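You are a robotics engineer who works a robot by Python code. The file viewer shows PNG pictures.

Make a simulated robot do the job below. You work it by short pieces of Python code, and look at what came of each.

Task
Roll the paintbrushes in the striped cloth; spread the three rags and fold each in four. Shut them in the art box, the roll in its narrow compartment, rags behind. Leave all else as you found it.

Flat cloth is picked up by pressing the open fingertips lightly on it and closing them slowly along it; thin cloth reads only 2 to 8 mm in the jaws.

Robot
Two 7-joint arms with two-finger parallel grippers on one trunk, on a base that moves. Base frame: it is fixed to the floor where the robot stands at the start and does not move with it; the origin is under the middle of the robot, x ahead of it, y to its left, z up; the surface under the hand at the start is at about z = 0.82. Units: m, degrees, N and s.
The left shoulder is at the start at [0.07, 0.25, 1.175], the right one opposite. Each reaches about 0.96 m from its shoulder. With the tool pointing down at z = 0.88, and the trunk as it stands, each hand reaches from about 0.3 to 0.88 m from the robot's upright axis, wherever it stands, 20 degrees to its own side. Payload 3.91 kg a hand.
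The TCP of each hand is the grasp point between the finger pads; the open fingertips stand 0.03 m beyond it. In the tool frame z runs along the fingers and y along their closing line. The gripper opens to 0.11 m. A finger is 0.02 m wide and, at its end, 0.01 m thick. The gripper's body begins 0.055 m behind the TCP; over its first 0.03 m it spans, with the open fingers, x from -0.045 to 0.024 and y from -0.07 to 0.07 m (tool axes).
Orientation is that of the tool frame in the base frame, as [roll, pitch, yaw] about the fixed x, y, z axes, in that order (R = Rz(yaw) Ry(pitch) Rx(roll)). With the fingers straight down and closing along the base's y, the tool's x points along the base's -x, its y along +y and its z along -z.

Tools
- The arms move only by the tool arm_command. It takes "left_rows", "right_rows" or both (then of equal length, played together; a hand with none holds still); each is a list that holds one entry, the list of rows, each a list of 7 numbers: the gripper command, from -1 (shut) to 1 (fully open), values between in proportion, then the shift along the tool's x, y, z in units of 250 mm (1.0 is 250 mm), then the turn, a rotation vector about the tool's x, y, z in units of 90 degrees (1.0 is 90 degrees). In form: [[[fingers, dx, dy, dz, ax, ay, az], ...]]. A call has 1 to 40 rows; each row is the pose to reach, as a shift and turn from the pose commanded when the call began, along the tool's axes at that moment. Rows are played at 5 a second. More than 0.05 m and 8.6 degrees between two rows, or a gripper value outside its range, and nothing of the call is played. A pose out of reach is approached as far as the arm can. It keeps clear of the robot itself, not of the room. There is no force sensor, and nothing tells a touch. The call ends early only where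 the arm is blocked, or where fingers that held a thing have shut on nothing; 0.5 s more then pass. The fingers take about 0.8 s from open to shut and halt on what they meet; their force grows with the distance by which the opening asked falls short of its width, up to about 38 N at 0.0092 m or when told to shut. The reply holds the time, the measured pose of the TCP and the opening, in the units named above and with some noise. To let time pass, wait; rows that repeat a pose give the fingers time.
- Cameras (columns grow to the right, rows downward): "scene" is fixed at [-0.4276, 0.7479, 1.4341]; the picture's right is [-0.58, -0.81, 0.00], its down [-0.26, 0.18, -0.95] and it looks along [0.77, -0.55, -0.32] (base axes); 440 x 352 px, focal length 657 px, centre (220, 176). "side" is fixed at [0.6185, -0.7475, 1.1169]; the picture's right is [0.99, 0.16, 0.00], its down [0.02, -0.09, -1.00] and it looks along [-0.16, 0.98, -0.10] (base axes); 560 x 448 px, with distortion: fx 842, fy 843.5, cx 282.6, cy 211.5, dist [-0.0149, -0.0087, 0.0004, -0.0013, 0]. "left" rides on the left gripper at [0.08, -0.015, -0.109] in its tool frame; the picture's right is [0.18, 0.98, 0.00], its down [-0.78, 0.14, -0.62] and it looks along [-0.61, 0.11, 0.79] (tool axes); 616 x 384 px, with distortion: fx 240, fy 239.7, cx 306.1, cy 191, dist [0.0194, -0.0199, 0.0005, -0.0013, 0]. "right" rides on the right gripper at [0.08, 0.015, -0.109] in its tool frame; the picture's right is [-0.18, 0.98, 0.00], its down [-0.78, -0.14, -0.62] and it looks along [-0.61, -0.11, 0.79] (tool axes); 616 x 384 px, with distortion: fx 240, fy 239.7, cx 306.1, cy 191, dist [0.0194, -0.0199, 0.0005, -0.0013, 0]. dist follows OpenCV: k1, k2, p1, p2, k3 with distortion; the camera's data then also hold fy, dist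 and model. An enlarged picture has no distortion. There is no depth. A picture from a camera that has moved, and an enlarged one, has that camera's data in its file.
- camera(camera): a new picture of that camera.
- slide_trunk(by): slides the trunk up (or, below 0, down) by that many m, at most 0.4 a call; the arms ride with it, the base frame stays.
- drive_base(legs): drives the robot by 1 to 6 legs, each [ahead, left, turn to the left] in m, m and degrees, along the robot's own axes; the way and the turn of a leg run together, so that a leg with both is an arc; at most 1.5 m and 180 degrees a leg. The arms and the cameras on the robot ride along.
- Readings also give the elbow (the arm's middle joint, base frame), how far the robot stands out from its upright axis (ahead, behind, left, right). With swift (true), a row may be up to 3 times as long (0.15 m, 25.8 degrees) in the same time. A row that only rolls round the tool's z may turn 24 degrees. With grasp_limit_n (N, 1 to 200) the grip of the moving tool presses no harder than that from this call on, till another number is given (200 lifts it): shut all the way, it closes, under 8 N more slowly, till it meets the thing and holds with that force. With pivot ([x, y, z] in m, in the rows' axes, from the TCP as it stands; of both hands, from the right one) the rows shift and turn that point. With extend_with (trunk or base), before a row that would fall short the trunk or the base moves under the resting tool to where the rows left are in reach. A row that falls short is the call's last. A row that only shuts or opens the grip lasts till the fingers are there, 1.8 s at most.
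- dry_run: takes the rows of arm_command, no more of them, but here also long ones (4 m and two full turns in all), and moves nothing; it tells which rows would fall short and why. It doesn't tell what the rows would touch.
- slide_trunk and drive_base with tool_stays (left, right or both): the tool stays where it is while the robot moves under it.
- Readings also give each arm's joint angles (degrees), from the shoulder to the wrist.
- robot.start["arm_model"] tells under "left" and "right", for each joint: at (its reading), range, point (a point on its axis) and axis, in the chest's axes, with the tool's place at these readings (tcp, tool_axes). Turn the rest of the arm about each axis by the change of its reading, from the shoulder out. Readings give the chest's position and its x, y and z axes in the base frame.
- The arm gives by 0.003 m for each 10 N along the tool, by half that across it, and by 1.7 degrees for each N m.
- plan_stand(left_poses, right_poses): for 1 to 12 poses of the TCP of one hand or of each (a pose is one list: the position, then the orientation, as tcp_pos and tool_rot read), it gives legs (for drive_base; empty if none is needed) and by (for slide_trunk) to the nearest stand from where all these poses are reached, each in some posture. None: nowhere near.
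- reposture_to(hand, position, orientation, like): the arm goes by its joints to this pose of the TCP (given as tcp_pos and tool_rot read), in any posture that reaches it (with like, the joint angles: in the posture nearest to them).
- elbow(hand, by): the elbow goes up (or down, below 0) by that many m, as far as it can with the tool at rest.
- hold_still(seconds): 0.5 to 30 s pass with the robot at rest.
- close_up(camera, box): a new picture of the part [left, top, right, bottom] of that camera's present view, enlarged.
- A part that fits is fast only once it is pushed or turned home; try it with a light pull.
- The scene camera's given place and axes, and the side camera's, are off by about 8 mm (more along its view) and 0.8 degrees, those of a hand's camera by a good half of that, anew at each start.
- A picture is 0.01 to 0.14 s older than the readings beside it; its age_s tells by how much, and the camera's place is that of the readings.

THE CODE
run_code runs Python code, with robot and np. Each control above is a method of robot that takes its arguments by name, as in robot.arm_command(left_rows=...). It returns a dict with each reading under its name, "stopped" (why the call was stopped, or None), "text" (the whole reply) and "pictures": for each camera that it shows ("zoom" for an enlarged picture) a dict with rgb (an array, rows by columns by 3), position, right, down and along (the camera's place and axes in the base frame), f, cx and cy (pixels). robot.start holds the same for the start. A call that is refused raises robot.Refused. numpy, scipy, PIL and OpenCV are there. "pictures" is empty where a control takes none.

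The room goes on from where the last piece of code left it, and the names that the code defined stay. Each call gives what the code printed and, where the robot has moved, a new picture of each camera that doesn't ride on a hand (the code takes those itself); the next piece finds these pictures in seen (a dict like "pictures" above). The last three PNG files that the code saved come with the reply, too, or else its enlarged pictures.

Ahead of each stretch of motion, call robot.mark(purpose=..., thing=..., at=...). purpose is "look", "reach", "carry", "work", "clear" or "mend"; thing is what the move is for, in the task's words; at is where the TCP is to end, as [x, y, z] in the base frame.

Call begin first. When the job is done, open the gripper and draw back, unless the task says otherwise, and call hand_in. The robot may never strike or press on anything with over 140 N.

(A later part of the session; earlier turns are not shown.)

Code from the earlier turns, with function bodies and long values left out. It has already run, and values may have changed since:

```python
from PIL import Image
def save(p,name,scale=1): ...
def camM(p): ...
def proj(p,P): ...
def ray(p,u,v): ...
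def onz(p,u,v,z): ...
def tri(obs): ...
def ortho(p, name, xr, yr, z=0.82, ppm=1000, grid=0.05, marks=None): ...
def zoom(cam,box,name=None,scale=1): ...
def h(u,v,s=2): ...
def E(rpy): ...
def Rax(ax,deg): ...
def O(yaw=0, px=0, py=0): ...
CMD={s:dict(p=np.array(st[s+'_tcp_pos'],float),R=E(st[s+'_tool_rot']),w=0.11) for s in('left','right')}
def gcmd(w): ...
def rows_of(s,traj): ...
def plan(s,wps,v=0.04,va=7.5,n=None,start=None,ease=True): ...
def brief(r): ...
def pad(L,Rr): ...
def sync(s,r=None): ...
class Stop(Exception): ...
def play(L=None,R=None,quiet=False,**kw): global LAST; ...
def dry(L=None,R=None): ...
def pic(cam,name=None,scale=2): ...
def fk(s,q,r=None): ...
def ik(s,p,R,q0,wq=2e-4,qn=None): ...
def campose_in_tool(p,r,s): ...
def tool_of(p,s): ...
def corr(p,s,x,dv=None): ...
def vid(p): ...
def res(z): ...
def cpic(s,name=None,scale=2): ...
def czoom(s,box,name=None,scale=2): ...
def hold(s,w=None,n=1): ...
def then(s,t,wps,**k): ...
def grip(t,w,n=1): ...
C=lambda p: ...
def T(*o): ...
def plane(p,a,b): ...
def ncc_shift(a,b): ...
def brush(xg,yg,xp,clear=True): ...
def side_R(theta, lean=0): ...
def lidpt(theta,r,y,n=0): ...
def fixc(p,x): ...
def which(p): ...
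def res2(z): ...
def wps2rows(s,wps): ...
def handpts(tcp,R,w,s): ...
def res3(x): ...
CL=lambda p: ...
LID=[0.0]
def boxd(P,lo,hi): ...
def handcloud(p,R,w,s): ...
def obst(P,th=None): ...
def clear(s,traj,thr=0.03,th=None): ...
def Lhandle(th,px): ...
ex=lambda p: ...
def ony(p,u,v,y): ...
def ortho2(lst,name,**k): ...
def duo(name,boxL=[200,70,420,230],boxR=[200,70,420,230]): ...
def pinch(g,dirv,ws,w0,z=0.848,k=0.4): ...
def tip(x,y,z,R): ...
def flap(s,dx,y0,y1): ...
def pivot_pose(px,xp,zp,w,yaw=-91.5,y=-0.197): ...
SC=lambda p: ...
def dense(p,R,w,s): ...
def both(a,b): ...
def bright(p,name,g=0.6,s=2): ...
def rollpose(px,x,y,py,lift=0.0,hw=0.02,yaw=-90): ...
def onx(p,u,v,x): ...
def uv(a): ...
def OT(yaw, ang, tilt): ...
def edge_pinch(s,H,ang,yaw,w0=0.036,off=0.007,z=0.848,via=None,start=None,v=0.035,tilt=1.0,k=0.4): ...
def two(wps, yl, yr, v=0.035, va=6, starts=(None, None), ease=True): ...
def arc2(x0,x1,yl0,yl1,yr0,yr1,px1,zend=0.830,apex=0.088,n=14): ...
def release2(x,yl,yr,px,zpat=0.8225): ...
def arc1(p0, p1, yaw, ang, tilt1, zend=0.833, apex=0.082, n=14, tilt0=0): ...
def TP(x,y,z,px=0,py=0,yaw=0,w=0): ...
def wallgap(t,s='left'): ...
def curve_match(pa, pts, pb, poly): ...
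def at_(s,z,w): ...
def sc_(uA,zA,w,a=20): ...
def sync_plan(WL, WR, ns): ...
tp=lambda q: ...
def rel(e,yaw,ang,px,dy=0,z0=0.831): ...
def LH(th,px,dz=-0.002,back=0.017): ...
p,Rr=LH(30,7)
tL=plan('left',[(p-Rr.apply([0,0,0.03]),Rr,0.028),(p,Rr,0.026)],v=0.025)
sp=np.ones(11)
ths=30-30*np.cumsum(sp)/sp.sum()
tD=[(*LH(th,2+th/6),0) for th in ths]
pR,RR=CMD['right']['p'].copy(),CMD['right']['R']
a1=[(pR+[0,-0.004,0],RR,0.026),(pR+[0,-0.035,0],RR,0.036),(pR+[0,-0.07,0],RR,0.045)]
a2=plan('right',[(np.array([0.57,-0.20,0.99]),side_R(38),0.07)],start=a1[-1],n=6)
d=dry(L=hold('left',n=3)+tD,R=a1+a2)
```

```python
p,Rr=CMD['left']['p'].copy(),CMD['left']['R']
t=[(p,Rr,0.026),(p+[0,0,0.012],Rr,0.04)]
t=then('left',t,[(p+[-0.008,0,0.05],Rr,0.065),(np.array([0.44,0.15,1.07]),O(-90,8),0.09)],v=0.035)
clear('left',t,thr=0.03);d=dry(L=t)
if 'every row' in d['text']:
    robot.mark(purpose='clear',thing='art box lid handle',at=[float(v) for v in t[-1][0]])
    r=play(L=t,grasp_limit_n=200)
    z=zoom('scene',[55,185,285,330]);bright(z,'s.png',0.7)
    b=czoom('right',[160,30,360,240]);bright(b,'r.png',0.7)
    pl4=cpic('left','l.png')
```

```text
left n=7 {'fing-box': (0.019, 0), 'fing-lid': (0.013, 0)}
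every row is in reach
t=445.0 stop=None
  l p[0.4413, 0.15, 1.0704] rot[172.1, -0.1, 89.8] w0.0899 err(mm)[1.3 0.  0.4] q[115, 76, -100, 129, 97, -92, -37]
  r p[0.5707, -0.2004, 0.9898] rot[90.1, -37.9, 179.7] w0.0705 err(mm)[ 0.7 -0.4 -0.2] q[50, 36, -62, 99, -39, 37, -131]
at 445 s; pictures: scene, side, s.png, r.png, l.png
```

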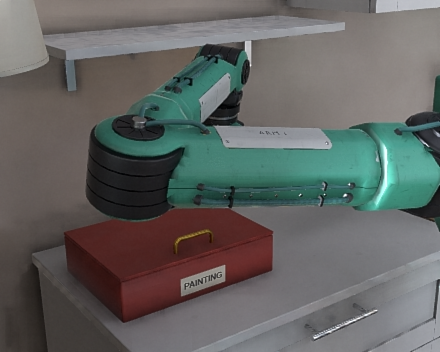

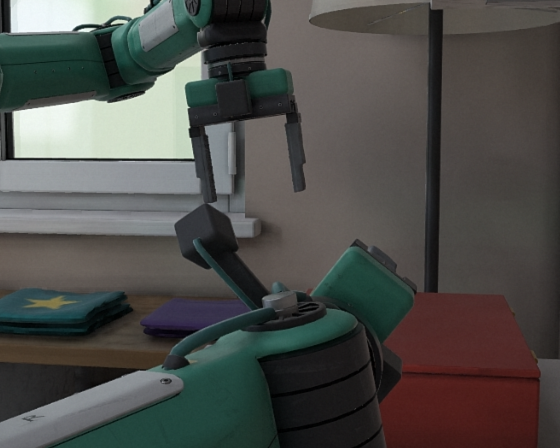

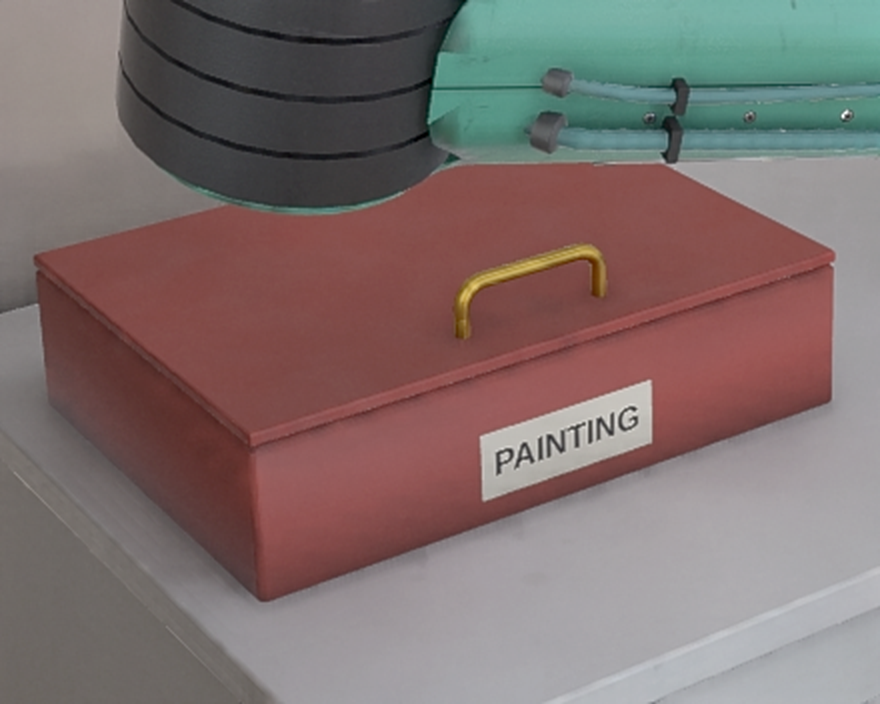

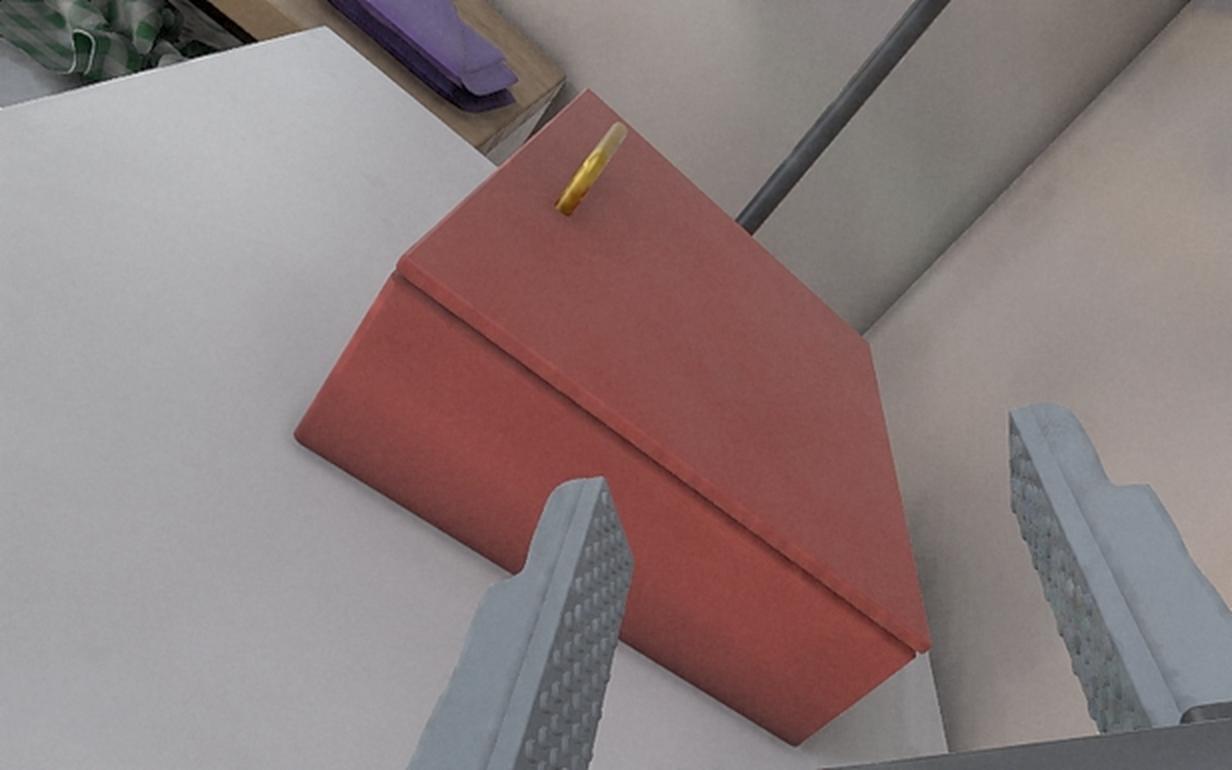

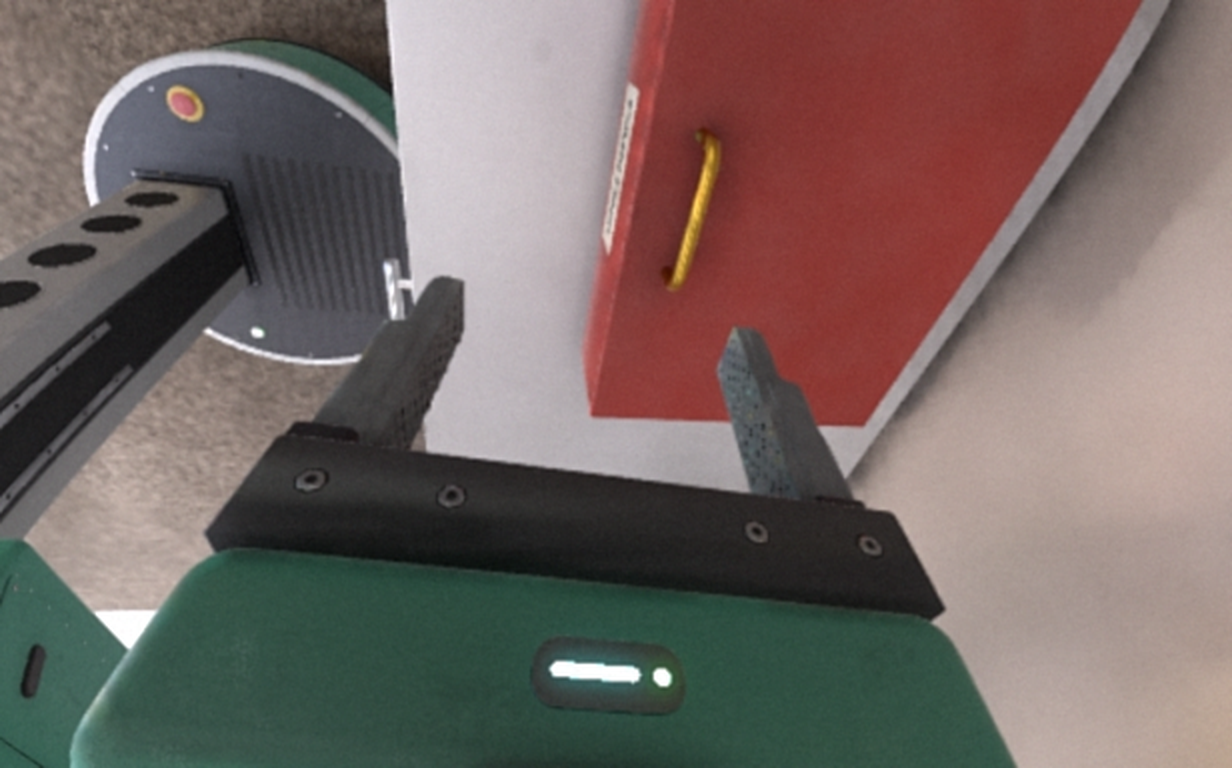

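```python
s0=robot.start['pictures']['scene']['rgb'];s1=robot.camera(camera='scene')['pictures']['scene']['rgb']
d0=robot.start['pictures']['side']['rgb'];d1=robot.camera(camera='side')['pictures']['side']['rgb']
Image.fromarray(np.concatenate([s0,s1],1)).resize((1540,616),Image.LANCZOS).save('s.png')
Image.fromarray(np.concatenate([d0,d1],1)).resize((1540,616),Image.LANCZOS).save('d.png')
```

```text
at 445 s; pictures: s.png, d.png
```

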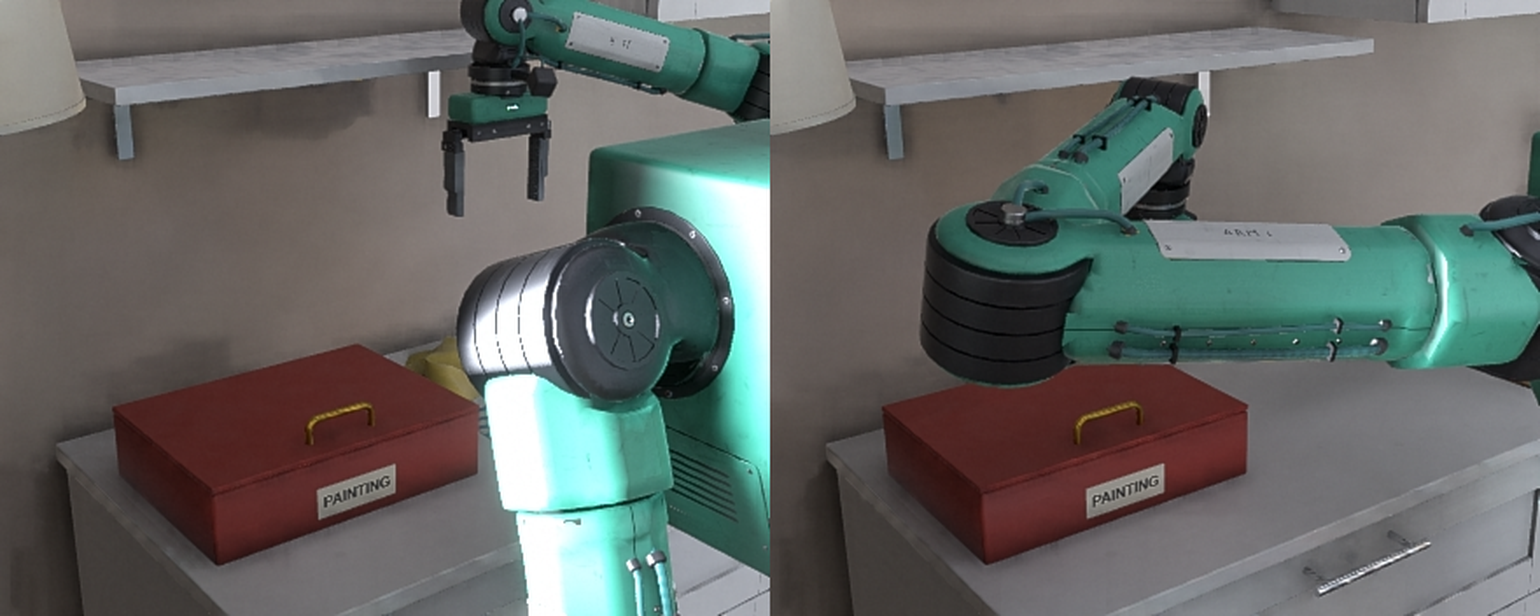

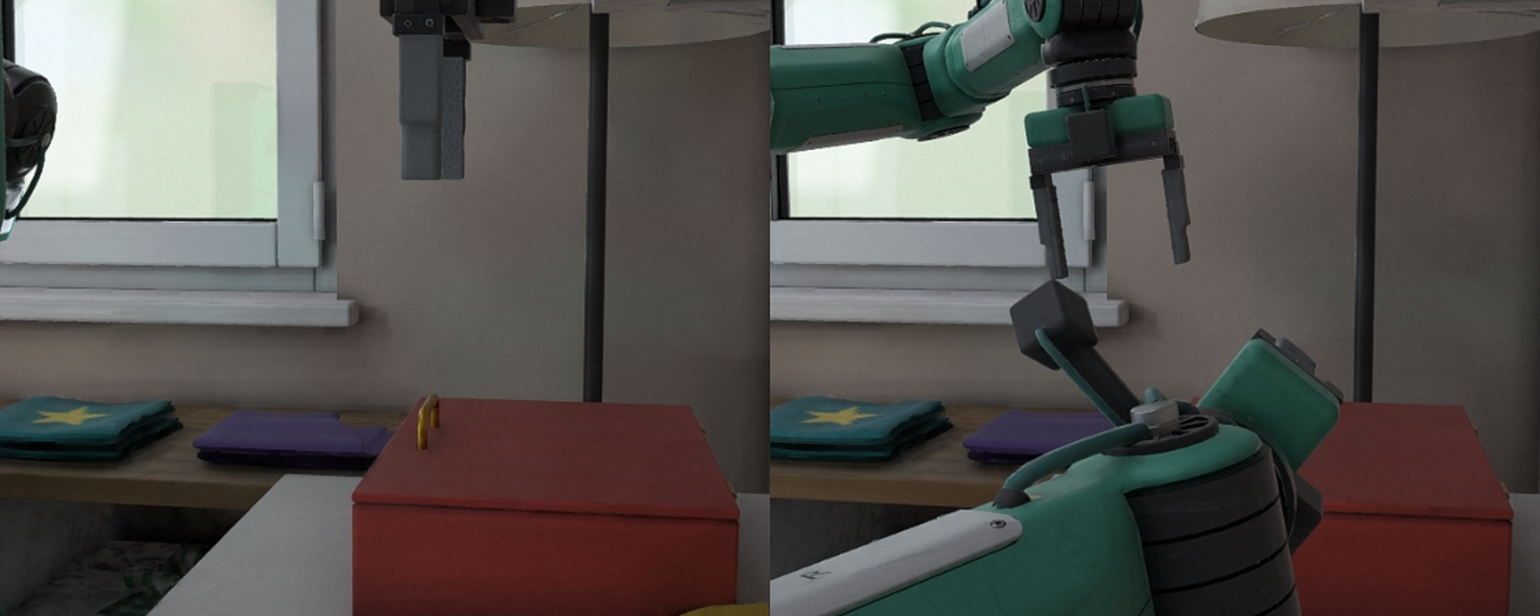

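Request:
hand_in()

```text
Handed in.
```

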